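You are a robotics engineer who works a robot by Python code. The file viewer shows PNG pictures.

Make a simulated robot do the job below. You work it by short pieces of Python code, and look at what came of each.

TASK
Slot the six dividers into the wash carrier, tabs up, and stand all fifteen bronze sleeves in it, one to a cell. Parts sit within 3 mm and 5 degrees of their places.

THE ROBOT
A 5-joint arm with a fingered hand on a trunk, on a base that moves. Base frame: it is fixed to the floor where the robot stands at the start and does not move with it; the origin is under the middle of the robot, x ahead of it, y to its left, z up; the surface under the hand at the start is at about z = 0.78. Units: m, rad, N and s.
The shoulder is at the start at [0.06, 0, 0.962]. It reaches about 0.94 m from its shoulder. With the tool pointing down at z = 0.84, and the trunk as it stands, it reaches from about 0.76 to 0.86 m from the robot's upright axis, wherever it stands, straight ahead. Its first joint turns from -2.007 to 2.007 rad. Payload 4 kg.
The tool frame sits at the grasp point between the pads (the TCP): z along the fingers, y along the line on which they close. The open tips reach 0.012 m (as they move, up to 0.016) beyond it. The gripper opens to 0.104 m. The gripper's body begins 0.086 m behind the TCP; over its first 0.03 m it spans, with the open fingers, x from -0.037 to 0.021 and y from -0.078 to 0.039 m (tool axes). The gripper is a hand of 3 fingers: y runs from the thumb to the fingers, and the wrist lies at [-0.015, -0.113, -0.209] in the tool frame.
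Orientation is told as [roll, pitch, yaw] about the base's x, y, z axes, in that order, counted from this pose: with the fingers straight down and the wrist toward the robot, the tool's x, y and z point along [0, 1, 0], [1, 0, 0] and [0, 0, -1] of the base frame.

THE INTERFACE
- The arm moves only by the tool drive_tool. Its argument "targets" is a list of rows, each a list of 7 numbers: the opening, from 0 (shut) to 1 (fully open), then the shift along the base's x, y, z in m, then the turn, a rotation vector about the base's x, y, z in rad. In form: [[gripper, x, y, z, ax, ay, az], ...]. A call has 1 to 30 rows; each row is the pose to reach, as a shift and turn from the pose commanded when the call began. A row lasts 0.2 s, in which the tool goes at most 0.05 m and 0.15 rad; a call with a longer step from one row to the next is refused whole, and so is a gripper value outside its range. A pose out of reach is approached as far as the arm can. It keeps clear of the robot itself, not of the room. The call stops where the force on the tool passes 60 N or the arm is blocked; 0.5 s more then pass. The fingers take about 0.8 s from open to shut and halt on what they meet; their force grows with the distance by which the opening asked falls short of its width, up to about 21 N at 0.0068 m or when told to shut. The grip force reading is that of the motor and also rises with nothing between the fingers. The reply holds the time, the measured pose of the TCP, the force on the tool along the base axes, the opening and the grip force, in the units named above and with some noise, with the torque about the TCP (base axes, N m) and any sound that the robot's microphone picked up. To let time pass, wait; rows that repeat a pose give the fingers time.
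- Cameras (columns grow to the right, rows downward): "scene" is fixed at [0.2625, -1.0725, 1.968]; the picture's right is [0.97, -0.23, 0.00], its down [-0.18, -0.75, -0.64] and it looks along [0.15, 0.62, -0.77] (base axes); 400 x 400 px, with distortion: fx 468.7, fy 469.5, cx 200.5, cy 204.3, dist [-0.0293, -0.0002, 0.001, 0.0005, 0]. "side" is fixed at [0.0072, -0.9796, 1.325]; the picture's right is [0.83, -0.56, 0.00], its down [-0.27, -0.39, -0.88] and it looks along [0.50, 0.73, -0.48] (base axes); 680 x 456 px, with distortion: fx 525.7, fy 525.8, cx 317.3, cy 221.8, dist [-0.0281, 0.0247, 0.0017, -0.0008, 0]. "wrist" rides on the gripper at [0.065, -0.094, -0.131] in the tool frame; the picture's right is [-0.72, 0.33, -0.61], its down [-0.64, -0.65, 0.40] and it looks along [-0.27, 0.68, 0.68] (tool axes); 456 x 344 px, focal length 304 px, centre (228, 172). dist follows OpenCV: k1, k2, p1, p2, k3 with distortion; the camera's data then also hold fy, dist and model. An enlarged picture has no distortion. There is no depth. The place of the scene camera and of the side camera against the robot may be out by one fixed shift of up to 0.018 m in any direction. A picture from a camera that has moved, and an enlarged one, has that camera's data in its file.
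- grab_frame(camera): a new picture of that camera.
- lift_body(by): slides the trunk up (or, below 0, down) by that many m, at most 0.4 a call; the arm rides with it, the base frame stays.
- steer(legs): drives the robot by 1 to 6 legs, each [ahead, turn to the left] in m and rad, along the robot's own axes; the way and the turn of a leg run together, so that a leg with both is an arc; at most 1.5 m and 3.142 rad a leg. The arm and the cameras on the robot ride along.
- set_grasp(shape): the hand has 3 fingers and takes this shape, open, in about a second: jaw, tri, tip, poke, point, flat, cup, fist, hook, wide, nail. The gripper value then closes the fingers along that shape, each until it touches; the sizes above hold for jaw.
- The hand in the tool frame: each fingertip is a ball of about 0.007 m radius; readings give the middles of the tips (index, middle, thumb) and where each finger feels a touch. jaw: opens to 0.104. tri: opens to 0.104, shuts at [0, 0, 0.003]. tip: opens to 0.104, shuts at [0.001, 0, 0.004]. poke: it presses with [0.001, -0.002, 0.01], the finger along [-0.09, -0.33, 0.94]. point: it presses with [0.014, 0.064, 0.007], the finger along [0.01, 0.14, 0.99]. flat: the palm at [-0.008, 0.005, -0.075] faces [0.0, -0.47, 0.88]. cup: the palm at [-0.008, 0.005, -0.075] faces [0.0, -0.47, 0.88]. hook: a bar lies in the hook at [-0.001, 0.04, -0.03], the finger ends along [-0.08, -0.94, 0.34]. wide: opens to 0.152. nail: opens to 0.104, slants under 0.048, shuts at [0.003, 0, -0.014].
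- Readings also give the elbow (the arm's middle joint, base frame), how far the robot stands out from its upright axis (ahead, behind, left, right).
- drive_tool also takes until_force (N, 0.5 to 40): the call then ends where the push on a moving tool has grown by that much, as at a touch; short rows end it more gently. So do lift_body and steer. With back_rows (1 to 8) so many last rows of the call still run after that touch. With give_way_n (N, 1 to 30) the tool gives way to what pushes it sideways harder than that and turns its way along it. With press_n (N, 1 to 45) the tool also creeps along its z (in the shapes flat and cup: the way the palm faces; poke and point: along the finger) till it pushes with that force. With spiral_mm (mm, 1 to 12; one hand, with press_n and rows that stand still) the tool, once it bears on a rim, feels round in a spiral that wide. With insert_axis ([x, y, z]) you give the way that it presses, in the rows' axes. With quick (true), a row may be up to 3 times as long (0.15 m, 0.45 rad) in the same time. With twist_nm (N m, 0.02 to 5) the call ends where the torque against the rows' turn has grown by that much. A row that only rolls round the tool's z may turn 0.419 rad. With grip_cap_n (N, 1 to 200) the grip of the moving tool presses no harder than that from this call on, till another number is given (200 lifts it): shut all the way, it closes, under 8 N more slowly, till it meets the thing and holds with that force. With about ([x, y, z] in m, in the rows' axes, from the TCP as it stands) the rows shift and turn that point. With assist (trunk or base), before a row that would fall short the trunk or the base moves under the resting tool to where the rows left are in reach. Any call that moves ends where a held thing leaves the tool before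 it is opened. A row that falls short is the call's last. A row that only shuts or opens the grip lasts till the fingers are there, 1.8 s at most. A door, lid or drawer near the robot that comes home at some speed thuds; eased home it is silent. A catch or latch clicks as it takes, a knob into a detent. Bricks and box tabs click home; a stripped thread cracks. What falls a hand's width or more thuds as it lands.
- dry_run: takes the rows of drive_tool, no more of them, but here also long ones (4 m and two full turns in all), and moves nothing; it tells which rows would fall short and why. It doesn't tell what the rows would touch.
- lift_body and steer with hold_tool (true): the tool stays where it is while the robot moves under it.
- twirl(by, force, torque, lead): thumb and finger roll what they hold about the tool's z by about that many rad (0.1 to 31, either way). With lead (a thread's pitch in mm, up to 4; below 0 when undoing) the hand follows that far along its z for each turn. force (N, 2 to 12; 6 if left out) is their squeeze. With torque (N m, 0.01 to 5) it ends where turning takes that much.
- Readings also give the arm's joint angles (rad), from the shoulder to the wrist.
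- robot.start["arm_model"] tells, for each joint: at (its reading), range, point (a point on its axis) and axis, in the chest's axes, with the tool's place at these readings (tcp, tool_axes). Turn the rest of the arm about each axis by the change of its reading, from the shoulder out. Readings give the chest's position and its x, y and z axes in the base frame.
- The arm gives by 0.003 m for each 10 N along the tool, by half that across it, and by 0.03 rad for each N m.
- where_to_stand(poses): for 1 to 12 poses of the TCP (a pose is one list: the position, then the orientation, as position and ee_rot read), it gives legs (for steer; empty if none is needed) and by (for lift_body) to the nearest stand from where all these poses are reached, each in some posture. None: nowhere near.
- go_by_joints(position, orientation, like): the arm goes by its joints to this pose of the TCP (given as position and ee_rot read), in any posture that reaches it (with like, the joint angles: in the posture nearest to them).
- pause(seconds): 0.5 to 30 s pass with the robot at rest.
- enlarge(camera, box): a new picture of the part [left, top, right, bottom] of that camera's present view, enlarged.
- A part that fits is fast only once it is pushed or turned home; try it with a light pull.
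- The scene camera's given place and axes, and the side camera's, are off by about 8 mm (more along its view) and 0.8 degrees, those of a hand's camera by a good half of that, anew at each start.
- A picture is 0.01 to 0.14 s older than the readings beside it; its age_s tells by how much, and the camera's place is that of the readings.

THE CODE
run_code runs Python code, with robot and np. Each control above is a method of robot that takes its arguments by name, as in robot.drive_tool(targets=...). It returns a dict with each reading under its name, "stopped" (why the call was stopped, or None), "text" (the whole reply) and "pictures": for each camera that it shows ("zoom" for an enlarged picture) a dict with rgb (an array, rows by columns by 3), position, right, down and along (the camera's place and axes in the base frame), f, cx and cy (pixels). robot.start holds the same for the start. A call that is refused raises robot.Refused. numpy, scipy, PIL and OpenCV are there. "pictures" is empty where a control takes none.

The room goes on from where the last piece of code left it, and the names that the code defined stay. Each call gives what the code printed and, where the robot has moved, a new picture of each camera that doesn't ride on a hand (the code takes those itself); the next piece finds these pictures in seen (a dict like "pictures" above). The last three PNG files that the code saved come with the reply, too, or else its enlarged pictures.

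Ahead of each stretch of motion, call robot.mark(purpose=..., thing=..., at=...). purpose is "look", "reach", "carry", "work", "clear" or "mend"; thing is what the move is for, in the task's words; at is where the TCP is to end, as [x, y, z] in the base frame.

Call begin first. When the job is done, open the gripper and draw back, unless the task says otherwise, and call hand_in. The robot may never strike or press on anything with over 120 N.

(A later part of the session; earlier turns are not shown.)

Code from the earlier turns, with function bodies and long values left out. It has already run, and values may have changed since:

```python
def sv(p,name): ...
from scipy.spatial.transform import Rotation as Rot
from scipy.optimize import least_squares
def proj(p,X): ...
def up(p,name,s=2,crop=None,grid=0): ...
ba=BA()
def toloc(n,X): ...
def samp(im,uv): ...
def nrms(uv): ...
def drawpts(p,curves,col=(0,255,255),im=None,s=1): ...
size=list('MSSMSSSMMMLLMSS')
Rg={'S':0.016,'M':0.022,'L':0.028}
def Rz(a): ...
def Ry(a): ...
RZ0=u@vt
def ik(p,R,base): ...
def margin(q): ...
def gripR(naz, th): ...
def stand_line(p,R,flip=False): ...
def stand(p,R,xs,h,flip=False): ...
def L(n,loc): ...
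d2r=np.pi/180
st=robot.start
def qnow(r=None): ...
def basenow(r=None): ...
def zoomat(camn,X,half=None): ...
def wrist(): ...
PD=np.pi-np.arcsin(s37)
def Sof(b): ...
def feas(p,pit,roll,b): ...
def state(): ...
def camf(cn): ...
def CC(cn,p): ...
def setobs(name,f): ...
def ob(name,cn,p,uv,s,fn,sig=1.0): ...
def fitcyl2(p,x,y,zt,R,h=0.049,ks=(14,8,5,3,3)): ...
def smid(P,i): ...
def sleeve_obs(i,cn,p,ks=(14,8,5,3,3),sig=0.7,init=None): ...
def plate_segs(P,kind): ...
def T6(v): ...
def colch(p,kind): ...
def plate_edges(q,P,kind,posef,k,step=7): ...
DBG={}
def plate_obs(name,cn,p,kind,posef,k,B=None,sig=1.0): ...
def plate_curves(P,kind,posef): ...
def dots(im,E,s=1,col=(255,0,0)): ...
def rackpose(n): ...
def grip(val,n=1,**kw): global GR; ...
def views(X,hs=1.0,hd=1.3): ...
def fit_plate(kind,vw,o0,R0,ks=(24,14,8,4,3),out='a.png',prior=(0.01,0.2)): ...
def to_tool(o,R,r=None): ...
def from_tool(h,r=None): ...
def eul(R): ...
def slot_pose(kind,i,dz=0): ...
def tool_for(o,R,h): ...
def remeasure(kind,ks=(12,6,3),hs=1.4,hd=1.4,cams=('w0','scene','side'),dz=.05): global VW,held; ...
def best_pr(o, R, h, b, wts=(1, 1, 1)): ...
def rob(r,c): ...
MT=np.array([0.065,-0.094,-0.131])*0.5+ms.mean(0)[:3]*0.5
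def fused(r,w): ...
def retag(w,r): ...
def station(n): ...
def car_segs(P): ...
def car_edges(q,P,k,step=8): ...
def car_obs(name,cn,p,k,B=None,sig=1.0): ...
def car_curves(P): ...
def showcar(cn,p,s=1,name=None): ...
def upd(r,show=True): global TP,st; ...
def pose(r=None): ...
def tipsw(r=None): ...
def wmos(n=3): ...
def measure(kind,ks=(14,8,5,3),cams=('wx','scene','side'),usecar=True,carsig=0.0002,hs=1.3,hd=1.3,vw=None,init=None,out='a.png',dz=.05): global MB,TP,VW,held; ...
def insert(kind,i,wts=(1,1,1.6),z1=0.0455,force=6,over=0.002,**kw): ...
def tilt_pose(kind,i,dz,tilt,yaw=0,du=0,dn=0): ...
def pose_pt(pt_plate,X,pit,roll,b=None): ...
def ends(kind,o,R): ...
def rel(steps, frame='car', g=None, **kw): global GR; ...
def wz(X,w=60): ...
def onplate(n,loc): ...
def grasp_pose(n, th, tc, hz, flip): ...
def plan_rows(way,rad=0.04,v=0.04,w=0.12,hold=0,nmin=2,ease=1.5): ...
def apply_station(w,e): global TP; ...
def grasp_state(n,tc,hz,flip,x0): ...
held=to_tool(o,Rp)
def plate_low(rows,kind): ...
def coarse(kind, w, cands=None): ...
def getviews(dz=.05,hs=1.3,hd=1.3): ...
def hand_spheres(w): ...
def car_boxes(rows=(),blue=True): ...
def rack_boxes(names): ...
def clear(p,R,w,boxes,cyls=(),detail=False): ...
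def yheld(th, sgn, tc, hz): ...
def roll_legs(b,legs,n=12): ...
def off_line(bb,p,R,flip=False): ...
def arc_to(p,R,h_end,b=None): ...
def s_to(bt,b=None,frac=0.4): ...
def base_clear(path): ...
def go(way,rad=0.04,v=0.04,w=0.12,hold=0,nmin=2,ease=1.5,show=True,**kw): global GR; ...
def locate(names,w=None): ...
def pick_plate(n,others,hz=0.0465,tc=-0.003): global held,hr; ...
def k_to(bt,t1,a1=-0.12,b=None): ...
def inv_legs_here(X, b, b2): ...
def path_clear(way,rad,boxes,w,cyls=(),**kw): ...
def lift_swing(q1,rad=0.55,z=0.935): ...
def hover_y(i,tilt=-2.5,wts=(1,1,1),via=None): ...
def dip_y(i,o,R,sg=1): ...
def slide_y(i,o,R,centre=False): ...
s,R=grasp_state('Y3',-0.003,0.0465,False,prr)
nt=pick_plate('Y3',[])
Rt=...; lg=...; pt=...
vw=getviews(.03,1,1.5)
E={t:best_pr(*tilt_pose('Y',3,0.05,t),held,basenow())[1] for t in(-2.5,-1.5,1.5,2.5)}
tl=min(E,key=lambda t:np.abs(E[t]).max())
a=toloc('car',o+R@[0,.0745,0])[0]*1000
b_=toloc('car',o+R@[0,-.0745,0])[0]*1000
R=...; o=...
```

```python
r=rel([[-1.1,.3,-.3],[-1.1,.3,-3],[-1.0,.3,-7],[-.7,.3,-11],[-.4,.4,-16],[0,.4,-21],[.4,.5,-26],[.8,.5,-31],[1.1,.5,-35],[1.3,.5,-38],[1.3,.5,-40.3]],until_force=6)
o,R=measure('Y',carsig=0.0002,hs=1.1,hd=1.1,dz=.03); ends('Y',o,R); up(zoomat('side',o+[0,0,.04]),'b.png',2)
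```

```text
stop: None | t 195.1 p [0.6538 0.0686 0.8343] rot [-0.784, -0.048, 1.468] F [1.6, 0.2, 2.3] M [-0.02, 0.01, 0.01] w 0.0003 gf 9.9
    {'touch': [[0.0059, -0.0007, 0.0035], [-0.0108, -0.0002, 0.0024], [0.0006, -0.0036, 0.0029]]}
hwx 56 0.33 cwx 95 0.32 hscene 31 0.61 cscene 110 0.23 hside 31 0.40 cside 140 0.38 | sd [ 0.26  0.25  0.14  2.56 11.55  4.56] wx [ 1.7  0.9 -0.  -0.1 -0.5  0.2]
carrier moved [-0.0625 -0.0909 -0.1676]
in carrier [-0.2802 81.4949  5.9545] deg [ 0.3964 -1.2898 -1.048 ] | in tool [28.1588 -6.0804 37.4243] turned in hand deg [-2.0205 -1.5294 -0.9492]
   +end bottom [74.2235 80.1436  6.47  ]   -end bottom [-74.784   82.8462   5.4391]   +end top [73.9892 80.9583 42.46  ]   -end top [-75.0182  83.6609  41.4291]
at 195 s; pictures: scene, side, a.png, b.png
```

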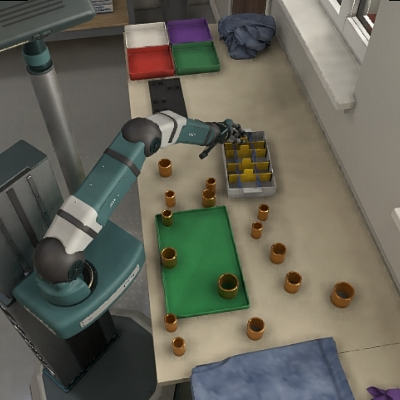

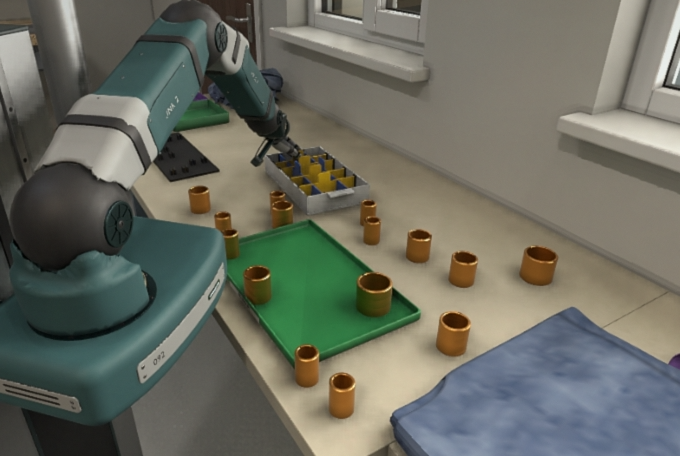

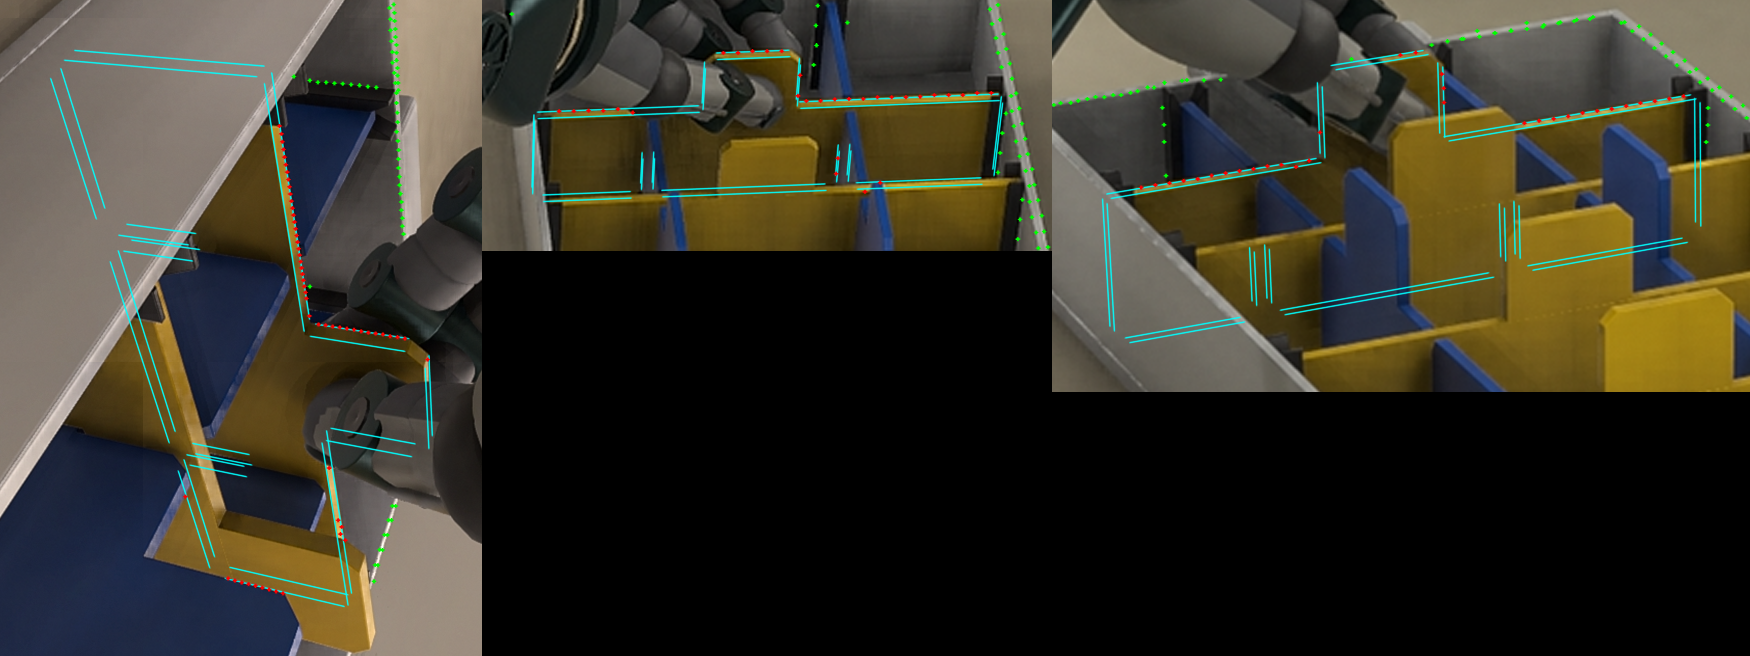

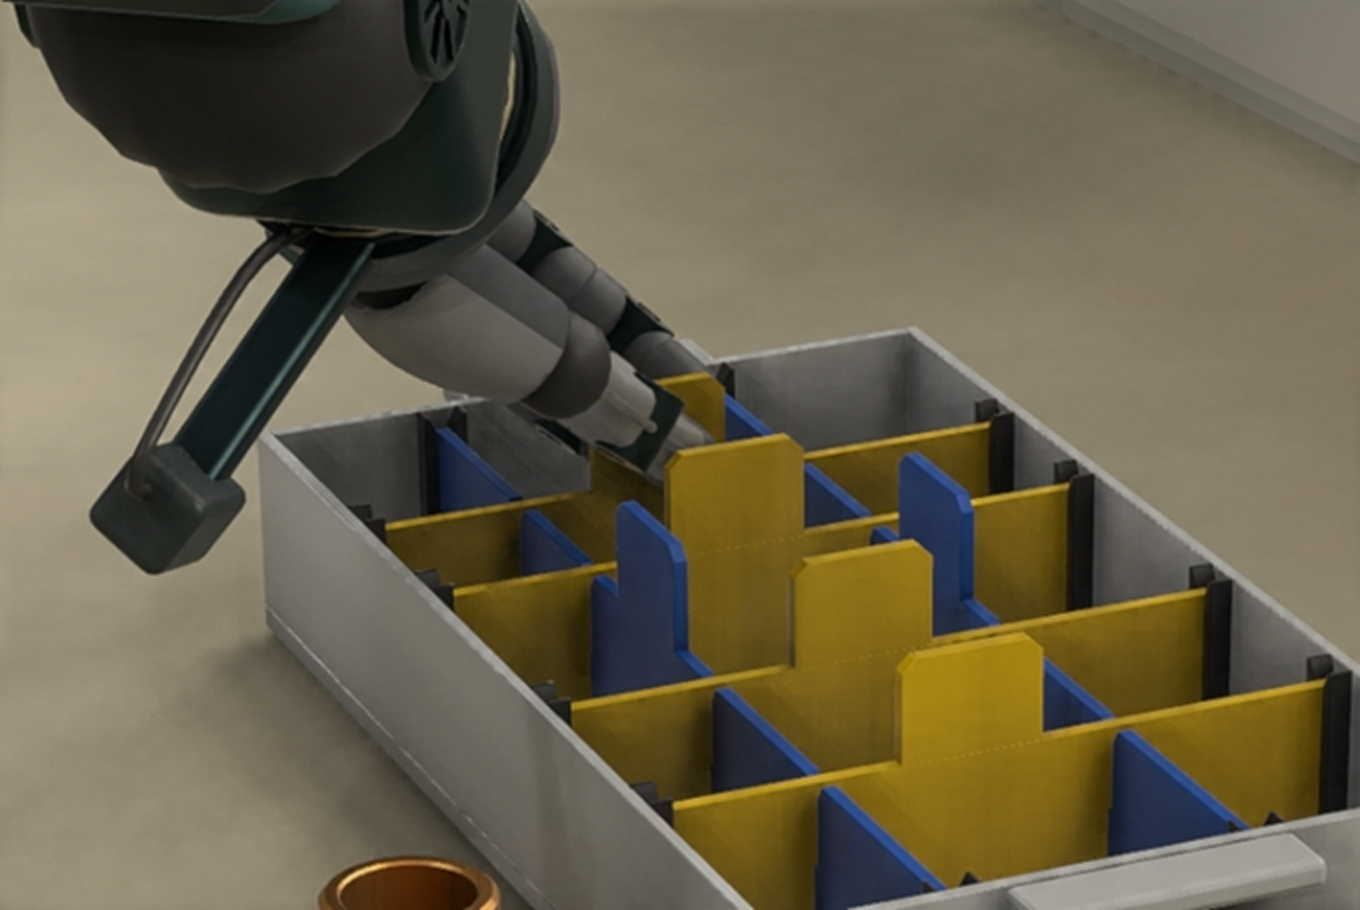

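```python
CX=[-.057,-.006,.051]; CY=[-.102,-.045,.012,.063,.108]; CW=[36,60,48]; CH=[60,48,60,36,48]
CS={(i,j):{36:'S',48:'M',60:'L'}[min(CW[i],CH[j])] for i in range(3) for j in range(5)}
FLOOR=0.0055; SH=0.0485
BOX=car_boxes([0,1,2,3]); BC=np.array([b[1] for b in BOX]); BH=np.array([b[3] for b in BOX]); BRm=BOX[0][2]
def sph_clear(X,Rr,cyls):
    l=np.abs((X[:,None,:]-BC[None])@BRm)-BH[None]; d=(np.linalg.norm(np.maximum(l,0),axis=2)+np.minimum(l.max(2),0)-Rr[:,None]).min()
    for c,r,zt in cyls:
        l=np.c_[np.linalg.norm(X[:,:2]-c,axis=1)-r,X[:,2]-zt]; d=min(d,(np.linalg.norm(np.maximum(l,0),axis=1)+np.minimum(l.max(1),0)-Rr).min())
    return d
def cellxy(c): return L('car',[CX[c[0]],CY[c[1]],0])[:2]
def cellcyl(c): return (cellxy(c),Rg[CS[c]],ba.v['z0'][0]+FLOOR+SH)
def min_drop(c,az,shape,others,depth=0.0055,extra=6,need=0.0012,th=0):
    D=Rg[CS[c]]*2000; R=gripR(ba.v['car'][2]+az*d2r,th*d2r); cy=[cellcyl(o) for o in others if o!=c]; sets=[]
    for w in(D-3,D-3+extra):
        Cc,Rr,Lb=hand_spheres(w); Lb=np.array(Lb); keep=Cc[:,2]>-0.06
        if shape=='tip':
            keep&=~np.char.startswith(Lb,'middle'); Cc=Cc.copy(); Cc[np.char.startswith(Lb,'index'),0]-=0.005; off=np.array([0.0005,0,0.0035])
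        else: off=np.array([-0.0025,0,0.0035])
        sets.append(((Cc[keep]-off)@R.T,Rr[keep]))
    X=np.vstack([s[0] for s in sets]); Rr=np.concatenate([s[1] for s in sets])
    for dr in range(0,30):
        if sph_clear(X+np.r_[cellxy(c),ba.v['z0'][0]+FLOOR+SH-depth+dr/1000],Rr,cy)>need: return dr
    return 30
azs=list(range(-10,66,10))+[45]
print('az',azs)
for c in CS:
    print(c,CS[c],'jaw alone',[min_drop(c,a,'jaw',[]) for a in azs],'jaw full',[min_drop(c,a,'jaw',CS) for a in azs],'| tip alone',[min_drop(c,a,'tip',[]) for a in azs],'tip full',[min_drop(c,a,'tip',CS) for a in azs])
```

```text
az [-10, 0, 10, 20, 30, 40, 50, 60, 45]
(0, 0) S jaw alone [7, 6, 6, 7, 7, 7, 9, 6, 7] jaw full [15, 15, 14, 14, 14, 14, 14, 10, 14] | tip alone [7, 6, 7, 7, 7, 7, 6, 5, 7] tip full [15, 15, 15, 15, 14, 8, 6, 5, 7]
(0, 1) S jaw alone [9, 6, 6, 7, 7, 12, 13, 7, 13] jaw full [14, 13, 14, 14, 14, 12, 13, 7, 13] | tip alone [7, 6, 7, 7, 7, 7, 7, 7, 7] tip full [13, 14, 13, 11, 7, 7, 7, 7, 7]
(0, 2) S jaw alone [24, 24, 24, 24, 23, 23, 24, 24, 23] jaw full [24, 24, 24, 24, 23, 23, 24, 24, 23] | tip alone [24, 24, 24, 24, 24, 24, 22, 6, 23] tip full [24, 24, 24, 24, 24, 24, 22, 6, 23]
(0, 3) S jaw alone [15, 9, 9, 7, 12, 15, 13, 7, 15] jaw full [15, 9, 10, 10, 12, 15, 13, 14, 15] | tip alone [7, 6, 7, 7, 7, 7, 7, 7, 7] tip full [7, 6, 7, 7, 7, 7, 7, 7, 7]
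(0, 4) S jaw alone [9, 6, 6, 7, 7, 7, 7, 7, 7] jaw full [14, 13, 14, 14, 14, 12, 7, 7, 10] | tip alone [7, 6, 7, 7, 7, 7, 7, 7, 7] tip full [13, 14, 13, 11, 7, 7, 7, 7, 7]
(1, 0) L jaw alone [2, 2, 2, 2, 2, 22, 24, 24, 23] jaw full [15, 15, 15, 14, 14, 22, 24, 24, 23] | tip alone [2, 2, 2, 2, 4, 6, 19, 23, 6] tip full [15, 15, 15, 13, 4, 6, 19, 23, 6]
(1, 1) M jaw alone [2, 2, 2, 2, 22, 24, 24, 24, 24] jaw full [14, 14, 14, 14, 22, 24, 24, 24, 24] | tip alone [2, 2, 2, 2, 1, 18, 23, 24, 22] tip full [14, 14, 13, 10, 1, 18, 23, 24, 22]
(1, 2) L jaw alone [24, 24, 24, 24, 24, 23, 24, 24, 23] jaw full [24, 24, 24, 24, 24, 23, 24, 24, 23] | tip alone [24, 24, 24, 24, 23, 18, 20, 24, 1] tip full [24, 24, 24, 24, 23, 18, 20, 24, 1]
(1, 3) S jaw alone [19, 1, 19, 23, 24, 24, 24, 24, 24] jaw full [19, 6, 19, 23, 24, 24, 24, 24, 24] | tip alone [1, 1, 1, 0, 20, 23, 24, 24, 24] tip full [4, 6, 2, 0, 20, 23, 24, 24, 24]
(1, 4) M jaw alone [2, 2, 5, 6, 6, 6, 21, 24, 17] jaw full [14, 14, 14, 14, 13, 7, 21, 24, 17] | tip alone [2, 2, 2, 2, 6, 19, 23, 24, 22] tip full [14, 14, 13, 10, 6, 19, 23, 24, 22]
(2, 0) M jaw alone [6, 6, 6, 6, 6, 6, 6, 6, 6] jaw full [15, 15, 15, 15, 14, 10, 6, 13, 6] | tip alone [6, 6, 6, 6, 6, 6, 6, 6, 6] tip full [15, 15, 15, 15, 13, 6, 6, 6, 6]
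(2, 1) M jaw alone [6, 6, 6, 6, 6, 6, 6, 6, 6] jaw full [13, 14, 14, 13, 6, 6, 6, 13, 6] | tip alone [6, 6, 6, 6, 6, 6, 6, 5, 6] tip full [14, 14, 14, 11, 6, 6, 6, 5, 6]
(2, 2) M jaw alone [24, 24, 24, 24, 24, 24, 21, 6, 23] jaw full [24, 24, 24, 24, 24, 24, 21, 12, 23] | tip alone [24, 24, 24, 24, 24, 23, 9, 5, 21] tip full [24, 24, 24, 24, 24, 23, 9, 5, 21]
(2, 3) S jaw alone [7, 7, 6, 7, 6, 6, 6, 6, 6] jaw full [7, 7, 6, 7, 7, 14, 15, 15, 14] | tip alone [7, 7, 7, 6, 6, 7, 6, 3, 6] tip full [7, 7, 7, 6, 6, 7, 9, 14, 6]
(2, 4) M jaw alone [6, 6, 6, 6, 6, 6, 6, 6, 6] jaw full [13, 14, 14, 13, 6, 6, 6, 6, 6] | tip alone [6, 6, 6, 6, 6, 6, 6, 6, 6] tip full [14, 14, 14, 11, 6, 6, 6, 11, 6]
at 195 s; pictures: none, as the robot has not moved
```

```python
print(state(), basenow(), qnow())
```

```text
[ 0.6555  0.0695  0.8343  2.135  -0.988   0.    ] [ 0.02   -0.3986 -0.8787  1.0626] [-1.616  1.063  1.234 -0.161 -0.988]
at 195 s; pictures: none, as the robot has not moved
```

```python
p=pose()[0]
robot.mark(purpose="clear",thing="divider",at=[float(p[0]),float(p[1]),float(p[2]+0.09)])
rel([[0,0,.2],[0,0,.4],[0,0,.6]],g=0.105)
print(st['fingertips'])
rel([[0,0,6],[0,0,22],[0,0,50],[0,0,78],[0,0,92]],g=0.105)
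print(state(),qnow())
```

```text
stop: None | t 196.6 p [0.6547 0.0685 0.8341] rot [-0.783, -0.049, 1.47] F [0.0, 0.3, 0.0] M [-0.04, 0.02, 0.0] w 0.012 gf 0.1
[[0.0061, 0.012, 0.0042], [-0.0111, 0.0123, 0.0037], [0.0004, -0.0124, 0.0025]]
stop: None | t 198.1 p [0.6546 0.0694 0.9249] rot [-0.783, -0.049, 1.47] F [1.0, 0.7, 0.4] M [-0.04, 0.01, -0.06] w 0.012 gf 0.0
[ 0.6546  0.0694  0.9249  2.1367 -0.9875  0.105 ] [-1.616  0.901  1.255 -0.017 -0.988]
at 198 s; pictures: scene, side
```

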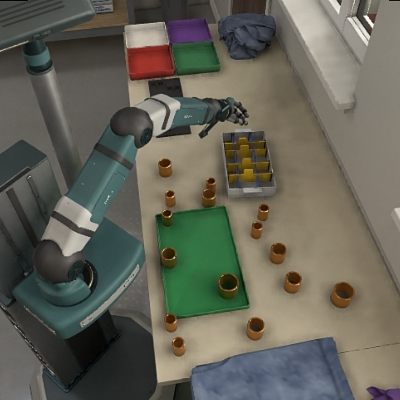

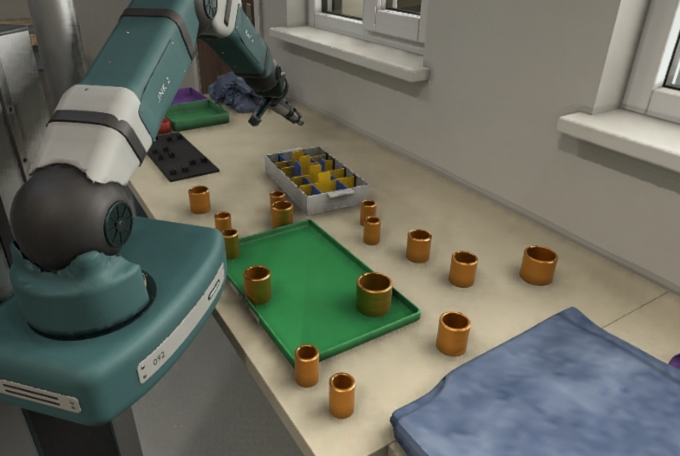

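```python
z1=zoomat('scene',L('car',[0,0,0.03]),5); sv(z1,'a.png') if False else None
z2=zoomat('side',L('car',[0,0,0.03]),5)
```

```text
at 198 s; pictures: 858_zoom.png, 859_zoom.png
```

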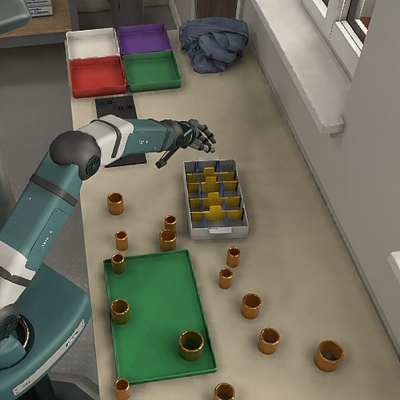

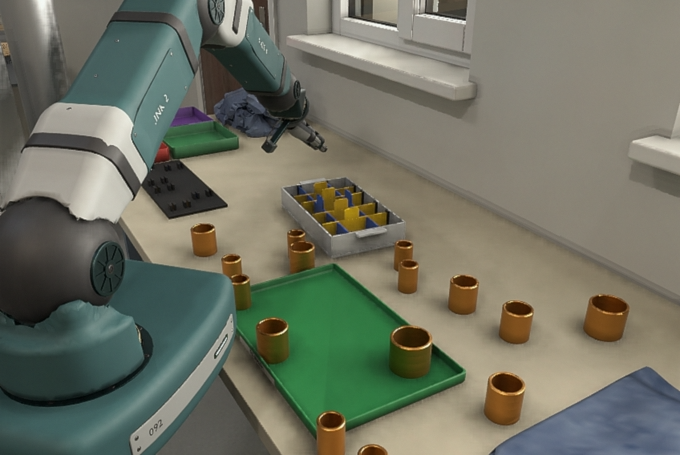

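```python
S=ba.v['slv']; print(np.round(np.array(S).reshape(-1,2),4))
x,y=np.array(S).reshape(-1,2)[10]
robot.mark(purpose="reach",thing="bronze sleeve",at=[float(x),float(y),0.834])
r=upd(robot.set_grasp(shape='tip')); GR=1.0
print(r['text'])
w=robot.grab_frame(camera='wrist')['pictures']['wrist']
from PIL import Image
Image.fromarray(w['rgb']).resize((912,688),Image.LANCZOS).save('w.png')
z2=zoomat('side',pose()[0]); z1=zoomat('scene',pose()[0])
Image.fromarray(z2['rgb']).save('s.png'); Image.fromarray(z1['rgb']).resize((800,800),Image.LANCZOS).save('c.png')
```

```text
[[ 0.3693  0.0235]
 [ 0.5025 -0.0906]
 [ 0.3617 -0.115 ]
 [ 0.4831 -0.1432]
 [ 0.3388 -0.1939]
 [ 0.6374 -0.2363]
 [ 0.5976 -0.2979]
 [ 0.3186 -0.3392]
 [ 0.6337 -0.3924]
 [ 0.6434 -0.4942]
 [ 0.4621 -0.4677]
 [ 0.7643 -0.5618]
 [ 0.5015 -0.6033]
 [ 0.2871 -0.537 ]
 [ 0.295  -0.6064]]
stop: None | t 199.0 p [0.6547 0.0693 0.9248] rot [-0.783, -0.049, 1.47] F [-0.1, 0.1, 0.1] M [0.0, 0.02, -0.02] w 0.0933 gf 0.0
time: 199.0
position: [0.656, 0.0689, 0.9244]
ee_rot: [-0.783, -0.049, 1.47]
wrist_force: [-0.1, 0.1, 0.1]
moment: [0.0, 0.02, -0.02]
grip_width: 0.0933
grip_force: 0.0
shape: tip
fingertips: [[0.0007, 0.0582, 0.0021], [-0.0087, -0.0035, -0.046], [0.0002, -0.0583, 0.0022]]
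joint angles: [-1.616, 0.901, 0.0, 1.255, 0.0, -0.019, -0.988]
elbow: [0.2747, -0.2525, 1.2452]
trunk travel left (down, up): [-0.575, 0.415]
robot x, y, heading: [0.02, -0.3989, -0.883]
stands out: [0.286, 0.286, 0.842, 0.326]
chest position: [0.0201, -0.3985, 1.0625]
chest axes: [[0.6381, -0.7699, 0.0], [0.7699, 0.6381, -0.0003], [0.0002, 0.0002, 1.0]]
at 199 s; pictures: scene, side, w.png, s.png, c.png
```

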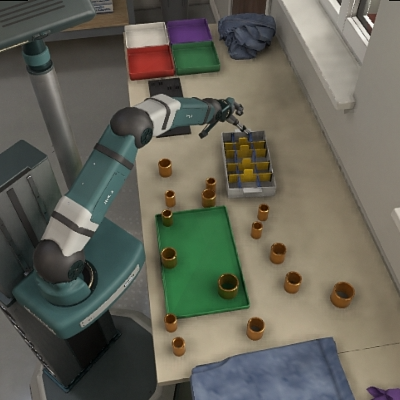

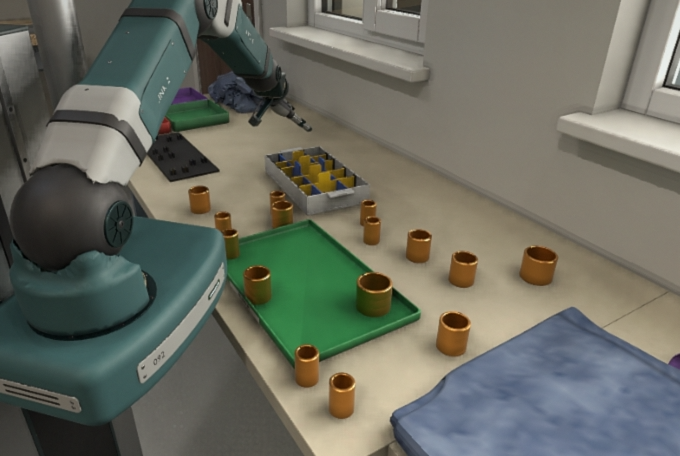

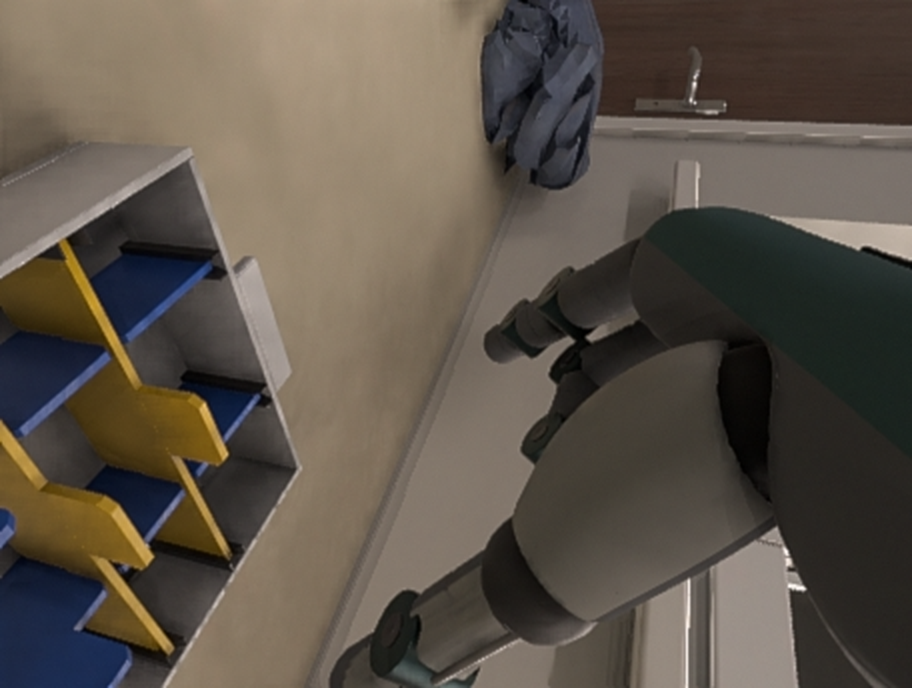

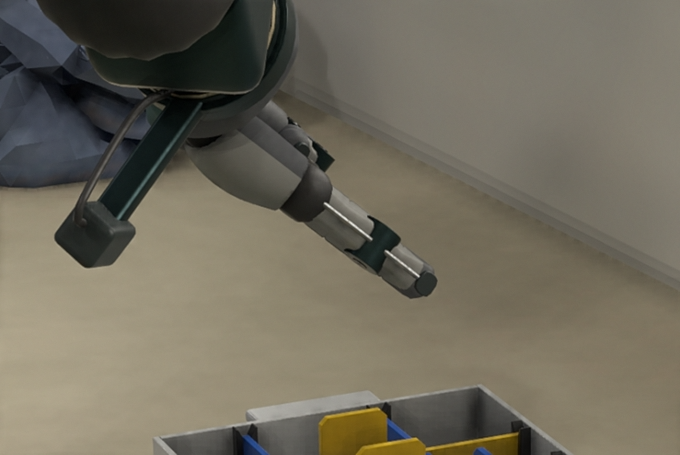

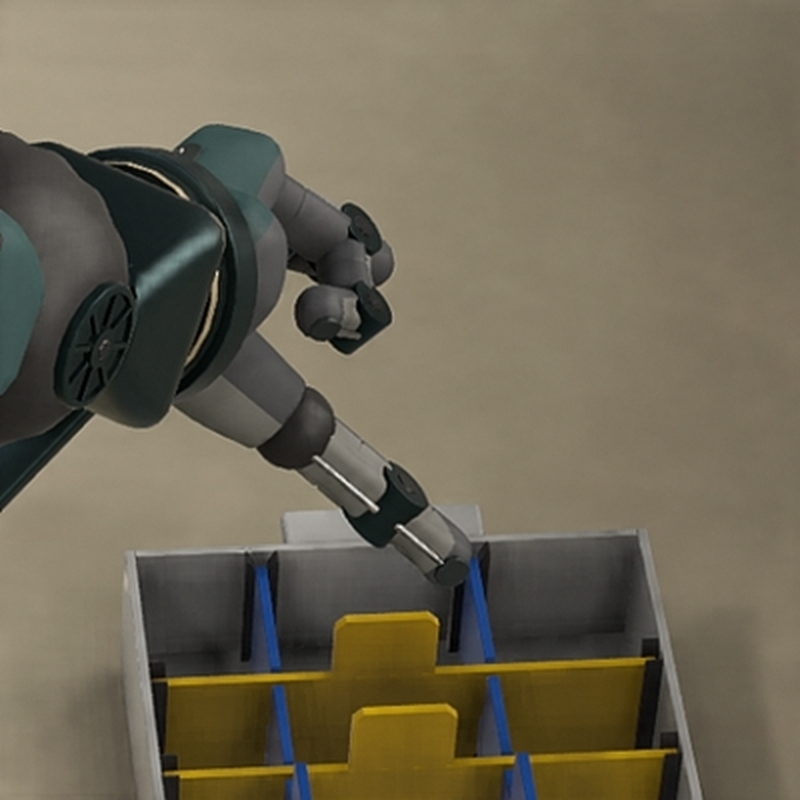

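```python
def hand_spheres(w):
    # tip shape; w: opening in mm
    I=lambda a,b,c:np.array([np.interp(w,[0,20,104],[a[k],b[k],c[k]]) for k in range(3)])
    mid=[np.array([-8.7,-3.5,-46]),np.array([-9.5,7,-31]),np.array([-10,34,-33]),np.array([-10,28,-76])]
    ind=[I((1,7,3.8),(1,17.3,3.6),(.7,58.2,2.1)),I((3,16,-11),(3,27,-10),(3,57,-14)),I((6.5,23,-36),(6.5,34,-36),(6.5,51,-42)),np.array([12,25,-79])]
    th=[I((0,-8,3.3),(0,-18.4,3.5),(0,-59.5,2.2)),I((0,-17,-19.8),(0,-24.5,-17.5),(0,-51.6,-19.7)),I((0,-31,-48.5),(0,-36,-50),(0,-39,-53.5)),np.array([0,-35,-85])]
    Cc=[];Rr=[];Lb=[]
    for nm,ch,rs in(('middle',mid,[7.3,9.5,10,11]),('index',ind,[7.3,8.8,9.5,11]),('thumb',th,[8,9.5,12,16])):
        for i in range(3):
            for t in np.linspace(0,1,7): Cc.append(ch[i]*(1-t)+ch[i+1]*t); Rr.append(rs[i]*(1-t)+rs[i+1]*t); Lb.append(nm+str(i))
    for x in(-18,4):
        for y,z in((20,-90),(0,-98),(-25,-105),(-50,-115)): Cc.append([x,y,z]); Rr.append(20); Lb.append('palm')
    Cc+=[[65,-94,-131],[72,-108,-145],[35,-85,-142],[-15,-70,-152],[-15,-113,-209]]; Rr+=[22,25,15,45,55]; Lb+=['cam','cam','cam','flange','wrist']
    return np.array(Cc,float)/1000,np.array(Rr)/1000,Lb
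OFF=np.array([0.0004,0,0.003])
def level_pitch(roll):
    # pitch at which the tool's y is level for this roll
    from scipy.optimize import brentq
    return brentq(lambda pt:(Ry(pt)@Rz(roll)@RZ0)[2,1],PD-0.7,PD+0.7)
def tcp_for(G,roll,b):
    pit=level_pitch(roll); p=np.array(G,float)
    for _ in range(3): R=feas(p,pit,roll,b); p=G-R@OFF
    return p,pit,R
HS={}
def hs2(D,extra):
    k=(round(D),extra)
    if k not in HS:
        a=[hand_spheres(w) for w in(D-2,D+extra)]; X=np.vstack([s[0] for s in a]); Rr=np.concatenate([s[1] for s in a]); kp=X[:,2]>-0.06; HS[k]=(X[kp],Rr[kp])
    return HS[k]
def cell_opt(c,roll,b,others,depth=0.0055,extra=3,need=0.0012):
    D=Rg[CS[c]]*2000; G=np.r_[cellxy(c),ba.v['z0'][0]+FLOOR+SH-depth]; p,pit,R=tcp_for(G,roll,b); X,Rr=hs2(D,extra); X=X@R.T+p
    cy=[cellcyl(o) for o in others if o!=c and max(abs(o[0]-c[0]),abs(o[1]-c[1]))<=1]
    mg=min(margin(ik(p+[0,0,dz],R,b)[0]) if ik(p+[0,0,dz],R,b)[2] else -9 for dz in(0,0.07))
    az=np.degrees(np.arctan2(R[1,1],R[0,1])-ba.v['car'][2]); th=np.degrees(np.arcsin(R[2,0]))
    for dr in range(0,30):
        if sph_clear(X+[0,0,dr/1000],Rr,cy)>need: break
    return dr,az,th,mg
b1=basenow(); allc=list(CS)
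rolls=np.round(np.arange(-0.8,0.81,0.1),2)
def table(b):
    print('roll   ',' '.join('%7.1f'%r for r in rolls))
    o=[cell_opt((1,2),r,b,[]) for r in rolls]; print('az     ',' '.join('%7.0f'%x[1] for x in o)); print('tilt   ',' '.join('%7.0f'%x[2] for x in o))
    for c in sorted(allc):
        o=[cell_opt(c,r,b,[]) for r in rolls]; f=[cell_opt(c,r,b,allc) for r in rolls]
        print(c,CS[c],' '.join(('%3d/%-3d'%(x[0],y[0]) if x[3]>0.02 else '   -   ') for x,y in zip(o,f)))
table(b1)
b2=np.array([-0.09,-0.08,-0.3,b1[3]]); table(b2)
```

```text
roll       -0.8    -0.7    -0.6    -0.5    -0.4    -0.3    -0.2    -0.1    -0.0     0.1     0.2     0.3     0.4     0.5     0.6     0.7     0.8
az           83      78      74      69      64      60      55      50      45      40      35      31      26      21      17      13       8
tilt        -32     -27     -22     -18     -14     -11      -7      -3       0       3       7      11      14      18      22      27      32
(0, 0) S   6/6     5/5     5/5     4/4     5/5     6/6     7/7     7/7     7/7     7/11    7/13    7/14    7/14    7/15    7/15    7/15    7/14 
(0, 1) S   2/2     2/2     5/5     6/6     7/7     7/7     7/7     7/7     7/7     7/7     7/7     7/7     7/7     7/10    7/11    7/12    7/13 
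(0, 2) S   1/8     1/8     3/7     5/6     6/6     6/6    19/19   22/22   23/23   24/24   24/24   24/24   24/24   24/24   24/24   24/24   24/24 
(0, 3) S   2/14    2/14    2/13    4/13    6/11    7/9     7/7     7/7     7/7     7/7     7/7     7/7     7/7     7/7     7/7     7/7     7/7  
(0, 4) S   7/15    7/15    7/14    7/14    7/13    7/12    7/9     7/7     7/7     7/7     7/7     7/7     7/7     7/7     7/8     7/10    7/11 
(1, 0) L  24/24   24/24   24/24   24/24   23/23   21/21   16/16    7/7     7/7     6/6     4/5     2/12    2/14    2/15    2/15    2/15    2/15 
(1, 1) M  24/24   24/24   24/24   24/24   24/24   24/24   24/24   23/23   20/20    5/5     2/2     2/2     2/6     2/12    2/13    2/14    2/15 
(1, 2) L  24/24   24/24   24/24   24/24   24/24   24/24   23/23   20/20    2/2    18/18   22/22   24/24   24/24   24/24   24/24   24/24   24/24 
(1, 3) S  24/24   24/24   24/24   24/24   24/24   24/24   24/24   25/25   25/25   24/24   23/23   22/22   19/19   13/13    9/9     6/6     3/3  
(1, 4) M  24/24   24/24   24/24   24/24   24/24   24/24   24/24   24/24   24/24   22/22   19/19    8/8     6/6     5/5     2/8     2/12    2/13 
(2, 0) M   7/11    7/10    7/8     6/6     6/6     7/7     7/7     6/6     6/10    6/13    6/14    6/15    6/15    6/15    6/15    6/16    6/16 
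(2, 1) M   2/13    2/12    2/10    4/7     6/6     6/6     6/6     6/6     6/6     6/6     6/6     6/6     6/12    6/13    6/14    6/15    6/15 
(2, 2) M   2/14    2/13    2/12    3/9     5/5     6/6     7/7    20/20   22/22   24/24   24/24   24/24   24/24   24/24   24/24   24/24   24/24 
(2, 3) S   2/15    2/15    2/15    2/15    2/14    3/14     -       -       -      6/6     6/6     6/6     6/6     6/6     6/6     6/6     6/6  
(2, 4) M   7/15     -       -       -       -       -       -       -       -       -       -       -       -       -       -      6/13    6/14 
roll       -0.8    -0.7    -0.6    -0.5    -0.4    -0.3    -0.2    -0.1    -0.0     0.1     0.2     0.3     0.4     0.5     0.6     0.7     0.8
az           54      49      45      40      35      31      26      21      16      11       6       2      -3      -8     -12     -17     -21
tilt        -32     -27     -22     -18     -14     -11      -7      -3       0       3       7      11      14      18      22      27      32
(0, 0) S   7/7     7/8     7/12    7/13    7/14    7/15    7/15    7/15    7/15    7/15    7/15    7/15    7/15    7/15    7/15    7/14    7/14 
(0, 1) S   7/7     7/7     7/7     7/7     7/7     7/7     7/9     7/12    7/13    7/13    7/13    7/14    7/13    7/13    7/12    7/11    7/9  
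(0, 2) S  21/21   23/23   23/23   24/24   24/24   24/24   24/24   24/24   24/24   24/24   24/24   24/24   24/24   24/24   24/24   24/24   24/24 
(0, 3) S   7/9     7/7     7/7     7/7     7/7     7/7     7/7     7/7     7/7     7/7     7/7     7/7     7/7     7/7     7/7     7/7     8/8  
(0, 4) S   7/9     7/7     7/7     7/7     7/7     7/7     7/7     7/7     7/7     7/10    7/12    7/13    7/13    7/13    7/13    7/13    7/13 
(1, 0) L  15/15    7/7     6/6     5/5     2/10    2/13    2/15    2/15    2/15    2/15    2/15    2/15    2/15    2/15    2/14    2/11    2/7  
(1, 1) M  23/23   22/22   19/19   11/11    2/2     2/2     2/9     2/12    2/14    2/14    2/15    2/15    2/14    2/14    2/13    2/10    2/8  
(1, 2) L  22/22   19/19   13/13   18/18   22/22   24/24   24/24   24/24   24/24   24/24   24/24   24/24   24/24   24/24   24/24   24/24   24/24 
(1, 3) S  24/24   24/24   24/24   24/24   24/24   22/22   20/20    0/0     0/0     1/1     1/2     1/5     1/7     1/7     1/7     1/5     1/5  
(1, 4) M  24/24   24/24   24/24   23/23   21/21    6/6     6/6     5/5     3/3     2/11    2/13    2/14    2/15    2/15    2/15    2/14    2/14 
(2, 0) M   6/6     7/7     7/10    7/13    7/14    6/15    6/15    6/15    6/15    6/15    6/15    6/15    6/15    6/15    6/15    6/15    6/14 
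(2, 1) M   7/7     7/7     6/6     6/6     7/7     6/6     6/11    6/13    6/14    6/14    6/15    6/15    6/14    6/14    6/13    6/11    6/8  
(2, 2) M  15/15   19/19   22/22   23/23   24/24   24/24   24/24   24/24   24/24   24/24   24/24   24/24   24/24   24/24   24/24   24/24   25/25 
(2, 3) S   5/13    6/11    6/9     7/7     7/7     7/7     6/6     6/6     6/6     6/6     6/6     6/6     6/6     6/6     6/6     6/6     6/6  
(2, 4) M   7/11    7/7     6/6     6/6     6/6     6/6     6/6     6/6     6/10    6/13    6/14    6/14    6/15    6/15    6/15    6/14    6/14
at 199 s; pictures: none, as the robot has not moved
```

```python
Z0=ba.v['z0'][0]; DEPTH=0.0055
SLV={i:np.array(ba.v['slv']).reshape(-1,2)[i].copy() for i in range(15)}; PLACED={}
ztop=lambda i:Z0+SH+(0.0048 if i in (4,7,10) else 0)
def obst(skip=None):
    return [('s%d'%i,SLV[i],Rg[size[i]],ztop(i)) for i in SLV if i!=skip and i not in PLACED.values()]+[('c%d%d'%c,*cellcyl(c)) for c in PLACED]
BOX=car_boxes(range(4))
def gval(w): return float(w/0.104)
def pre_way(i,roll,dz=0.022,xy=None):
    b=basenow(); G=np.r_[SLV[i] if xy is None else xy,ztop(i)-DEPTH+dz]; p,pit,R=tcp_for(G,roll,b); return [*p,pit,roll,gval(2*Rg[size[i]]+0.016)]
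i=8; roll=0.0
e=pre_way(i,roll); mid=[e[0]+0.004,e[1]+0.04,0.925,*e[3:]]
way=[mid,e]
print(path_clear(way,0.05,BOX,62,obst()), len(plan_rows(way,0.05,0.045,0.13)[0]))
robot.mark(purpose="reach",thing="bronze sleeve",at=[float(e[0]),float(e[1]),float(e[2]-0.022)])
go(way,rad=0.05,v=0.045,w=0.13)
print(st['fingertips'])
W1=wmos(); P1=CC('w0',W1); print(W1['rgb'].shape)
Image.fromarray(W1['rgb']).save('w.png')
```

```text
(np.float64(15.6), 's8', 'index0') 15
stop: None | t 202.7 p [ 0.6328 -0.394   0.8506] rot [0.0, 0.002, 0.064] F [-0.3, -0.2, -1.0] M [0.01, 0.02, 0.0] w 0.0609 gf 0.1
    rows 15 margin 0.35 err mm [-0.9393 -1.2289  0.8325] pitch/roll err [ 0.0029 -0.0007] chest z 1.0625
[[-0.0002, 0.0369, 0.0046], [-0.0087, -0.0034, -0.0475], [0.0002, -0.0388, 0.0024]]
(1032, 1368, 3)
at 203 s; pictures: scene, side, w.png
```

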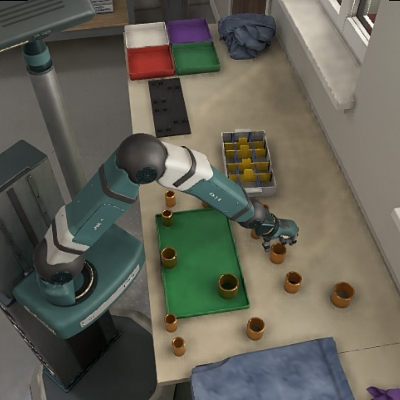

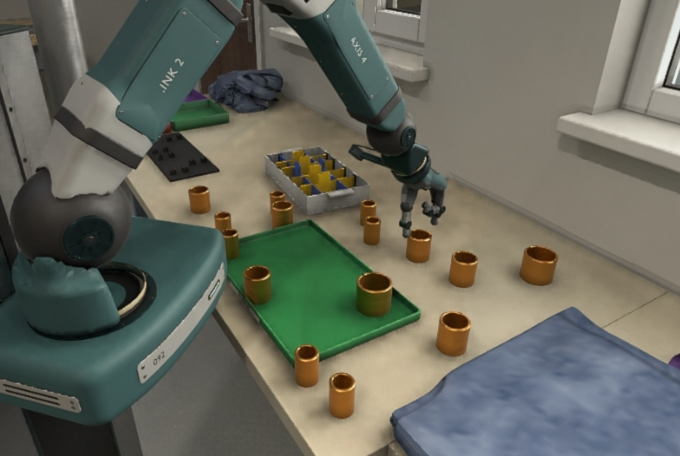

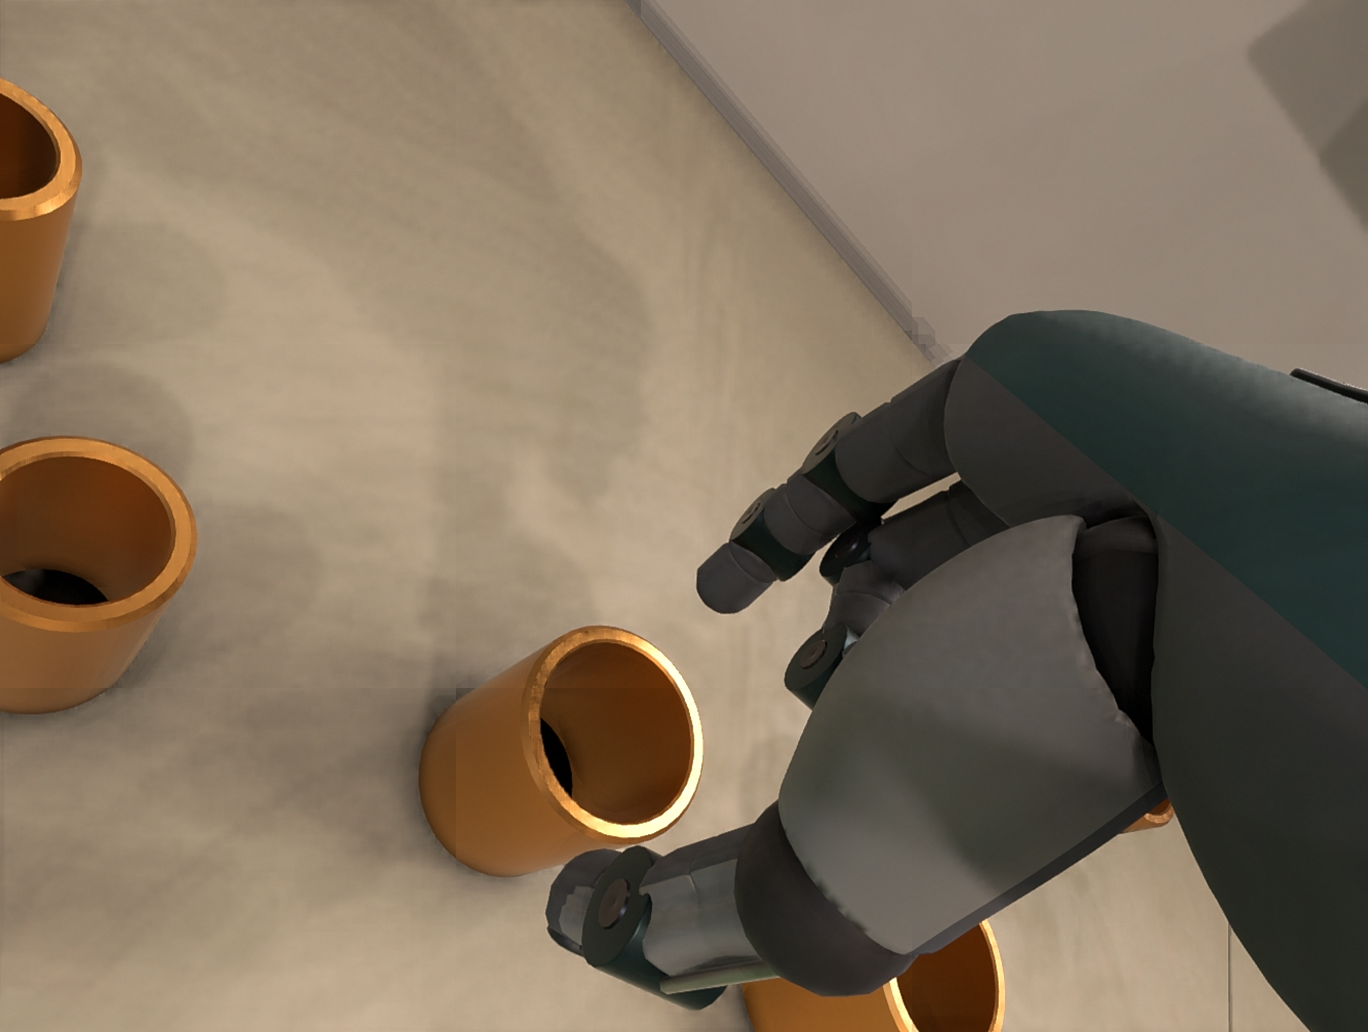

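```python
import cv2
from scipy.ndimage import gaussian_filter
def bronze(p):
    im=gaussian_filter(np.asarray(p['rgb']).astype(float),(0.7,0.7,0))+3; s=im.sum(2)
    return (im[:,:,0]-im[:,:,2])/s,(im[:,:,0]-im[:,:,1])/s,np.log(s)
def slv_curves(p,v,R,Ri,h=None,ch=0.0012,n=36):
    # v: top centre (3), tilt vector (2); curves: bore rim, far top arc, sides, near bottom arc
    h=SH if h is None else h
    A=Rot.from_rotvec([v[3],v[4],0]).as_matrix(); o=A.T@(np.array(p['position'])-v[:3]); D=np.hypot(o[0],o[1]); a0=np.arctan2(-o[1],-o[0]); s=np.arccos(min(R/D,.99))
    circ=lambda r,z,t:np.c_[r*np.cos(t),r*np.sin(t),np.full(len(t),z)]
    t=np.linspace(-1.3,1.3,n); zz=np.linspace(-h+.005,-.003,n//2)
    cs=[circ(Ri,0,np.linspace(0,2*np.pi,2*n,endpoint=False)),circ(R,-ch,a0+t),circ(R,-h+ch,a0+np.pi+t*0.9)]
    cs+=[np.c_[np.full(len(zz),R*np.cos(a0+np.pi+k*s)),np.full(len(zz),R*np.sin(a0+np.pi+k*s)),zz] for k in(-1,1)]
    return [c@A.T+v[:3] for c in cs]
def fit_slv(p,top,R,sig=(.01,.01,.0008,.001,.001),ks=(22,12,6,3,2),wall=0.004,freeR=False,tilt=(0,0)):
    rb,rg,lum=bronze(p); H,Wd=rb.shape; v0=np.r_[top,tilt,R,R-wall,SH]; v=v0.copy(); sg=np.r_[sig,[.002]*3 if freeR else [1e-5,2e-4,1e-5]]
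    outer=np.stack([np.clip(rb,0.10,0.27)*300,np.clip(rg,0.04,0.13)*500],2); inner=(lum*60)[:,:,None]
    cur=lambda w:slv_curves(p,w,w[5],w[6],w[7])
    for k in ks:
        Es=[];Ns=[];Ws=[]
        for j,c in enumerate(cur(v)):
            U=proj(p,c); N=nrms(U); cen=proj(p,v[:3]-([0,0,0] if j==0 else np.array([0,0,SH/2])))
            N*=np.sign(((U-cen)*N).sum(1))[:,None]; t=np.arange(-k,k+.01,.25)
            pr=samp(inner if j==0 else outer,U[:,None,:]+t[None,:,None]*N[:,None,:]); g=(pr[:,4:]-pr[:,:-4]).sum(2)*(1 if j==0 else -1); tt=t[2:-2]
            g=g*np.exp(-0.5*(tt/k)**2); E=U+tt[g.argmax(1)][:,None]*N; g=np.maximum(g.max(1),0)
            ok=(U>4).all(1)&(U[:,0]<Wd-4)&(U[:,1]<H-4)&(samp(rb[:,:,None],(E-4*N)[:,None,:])[:,0,0]>0.2)&(samp(rg[:,:,None],(E-4*N)[:,None,:])[:,0,0]>0.08)
            if j==0: ok&=samp(rb[:,:,None],(E+4*N)[:,None,:])[:,0,0]>0.08
            Es.append(E);Ns.append(N);Ws.append(ok*np.minimum(g/(8 if j==0 else 12),1))
        E,N,wt=np.vstack(Es),np.vstack(Ns),np.concatenate(Ws)
        def res(w):
            d=((proj(p,np.vstack(cur(w)))-E)*N).sum(1)*wt; c=max(k/5,.7)
            return np.r_[np.sign(d)*c*np.sqrt(np.log1p((d/c)**2))*0.4,(w-v0)/sg]
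        v=least_squares(res,v,x_scale=0.001).x
    d=((proj(p,np.vstack(cur(v)))-E)*N).sum(1)[wt>.5]
    DBG['slv']=(cur(v),E[wt>.5]); return v,(len(d),round(float(np.median(np.abs(d))),2))
def show_slv(p,name='w.png',extra=(),half=230,s=2):
    cs,E=DBG['slv']; im=drawpts(p,list(cs)+list(extra),s=s)
    for e in E: cv2.circle(im,tuple(((e*s-.5)).round().astype(int)),2,(255,0,255),-1)
    u=proj(p,np.vstack(cs)).mean(0)*s; x0=int(max(u[0]-half*s,0)); y0=int(max(u[1]-half*s,0))
    Image.fromarray(im[y0:y0+2*half*s,x0:x0+2*half*s]).save(name)
np.set_printoptions(precision=4,suppress=True,linewidth=160)
top=np.r_[SLV[8],ztop(8)]
v,q=fit_slv(P1,top,Rg['M'],freeR=True); print(v,q,(v[:3]-top)*1000,v[5:]*1000)
show_slv(P1)
v,q=fit_slv(P1,top,Rg['M'],sig=(.01,.01,.005,.001,.001)); print(v,q,(v[:3]-top)*1000,v[5:]*1000)
v,q=fit_slv(P1,top,Rg['M'],sig=(.01,.01,.005,.05,.05)); print(v,q,(v[:3]-top)*1000,v[5:]*1000)
v,q=fit_slv(P1,top,Rg['M']); print(v,q,(v[:3]-top)*1000,v[5:]*1000)
for j in(9,11):
    top=np.r_[SLV[j],ztop(j)]; v,q=fit_slv(P1,top,Rg[size[j]]); print(j,v,q,(v[:3]-top)*1000,v[5:]*1000)
```

```text
[ 0.6327 -0.3921  0.8303  0.     -0.      0.0222  0.0184  0.0491] (134, 0.2) [-0.9275  0.2581  0.0374] [22.2094 18.425  49.1452]
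[ 0.6315 -0.3914  0.8322  0.     -0.      0.022   0.0181  0.0485] (134, 0.23) [-2.127   1.0006  1.9989] [21.9998 18.113  48.5   ]
[ 0.6314 -0.3913  0.8324 -0.     -0.0037  0.022   0.0181  0.0485] (133, 0.24) [-2.302   1.0579  2.1735] [21.9998 18.0952 48.5001]
[ 0.6319 -0.3916  0.8314  0.0001  0.0001  0.022   0.0182  0.0485] (133, 0.3) [-1.7531  0.7653  1.1884] [22.0004 18.2248 48.5002]
9 [ 0.6426 -0.494   0.8303  0.      0.      0.022   0.0181  0.0485] (36, 0.54) [-0.8129  0.1732  0.0289] [21.9999 18.0629 48.5   ]
11 [ 0.7642 -0.5624  0.8302  0.     -0.      0.028   0.024   0.0485] (17, 0.58) [-0.0985 -0.555  -0.0006] [28.     24.0124 48.5   ]
at 203 s; pictures: w.png
```

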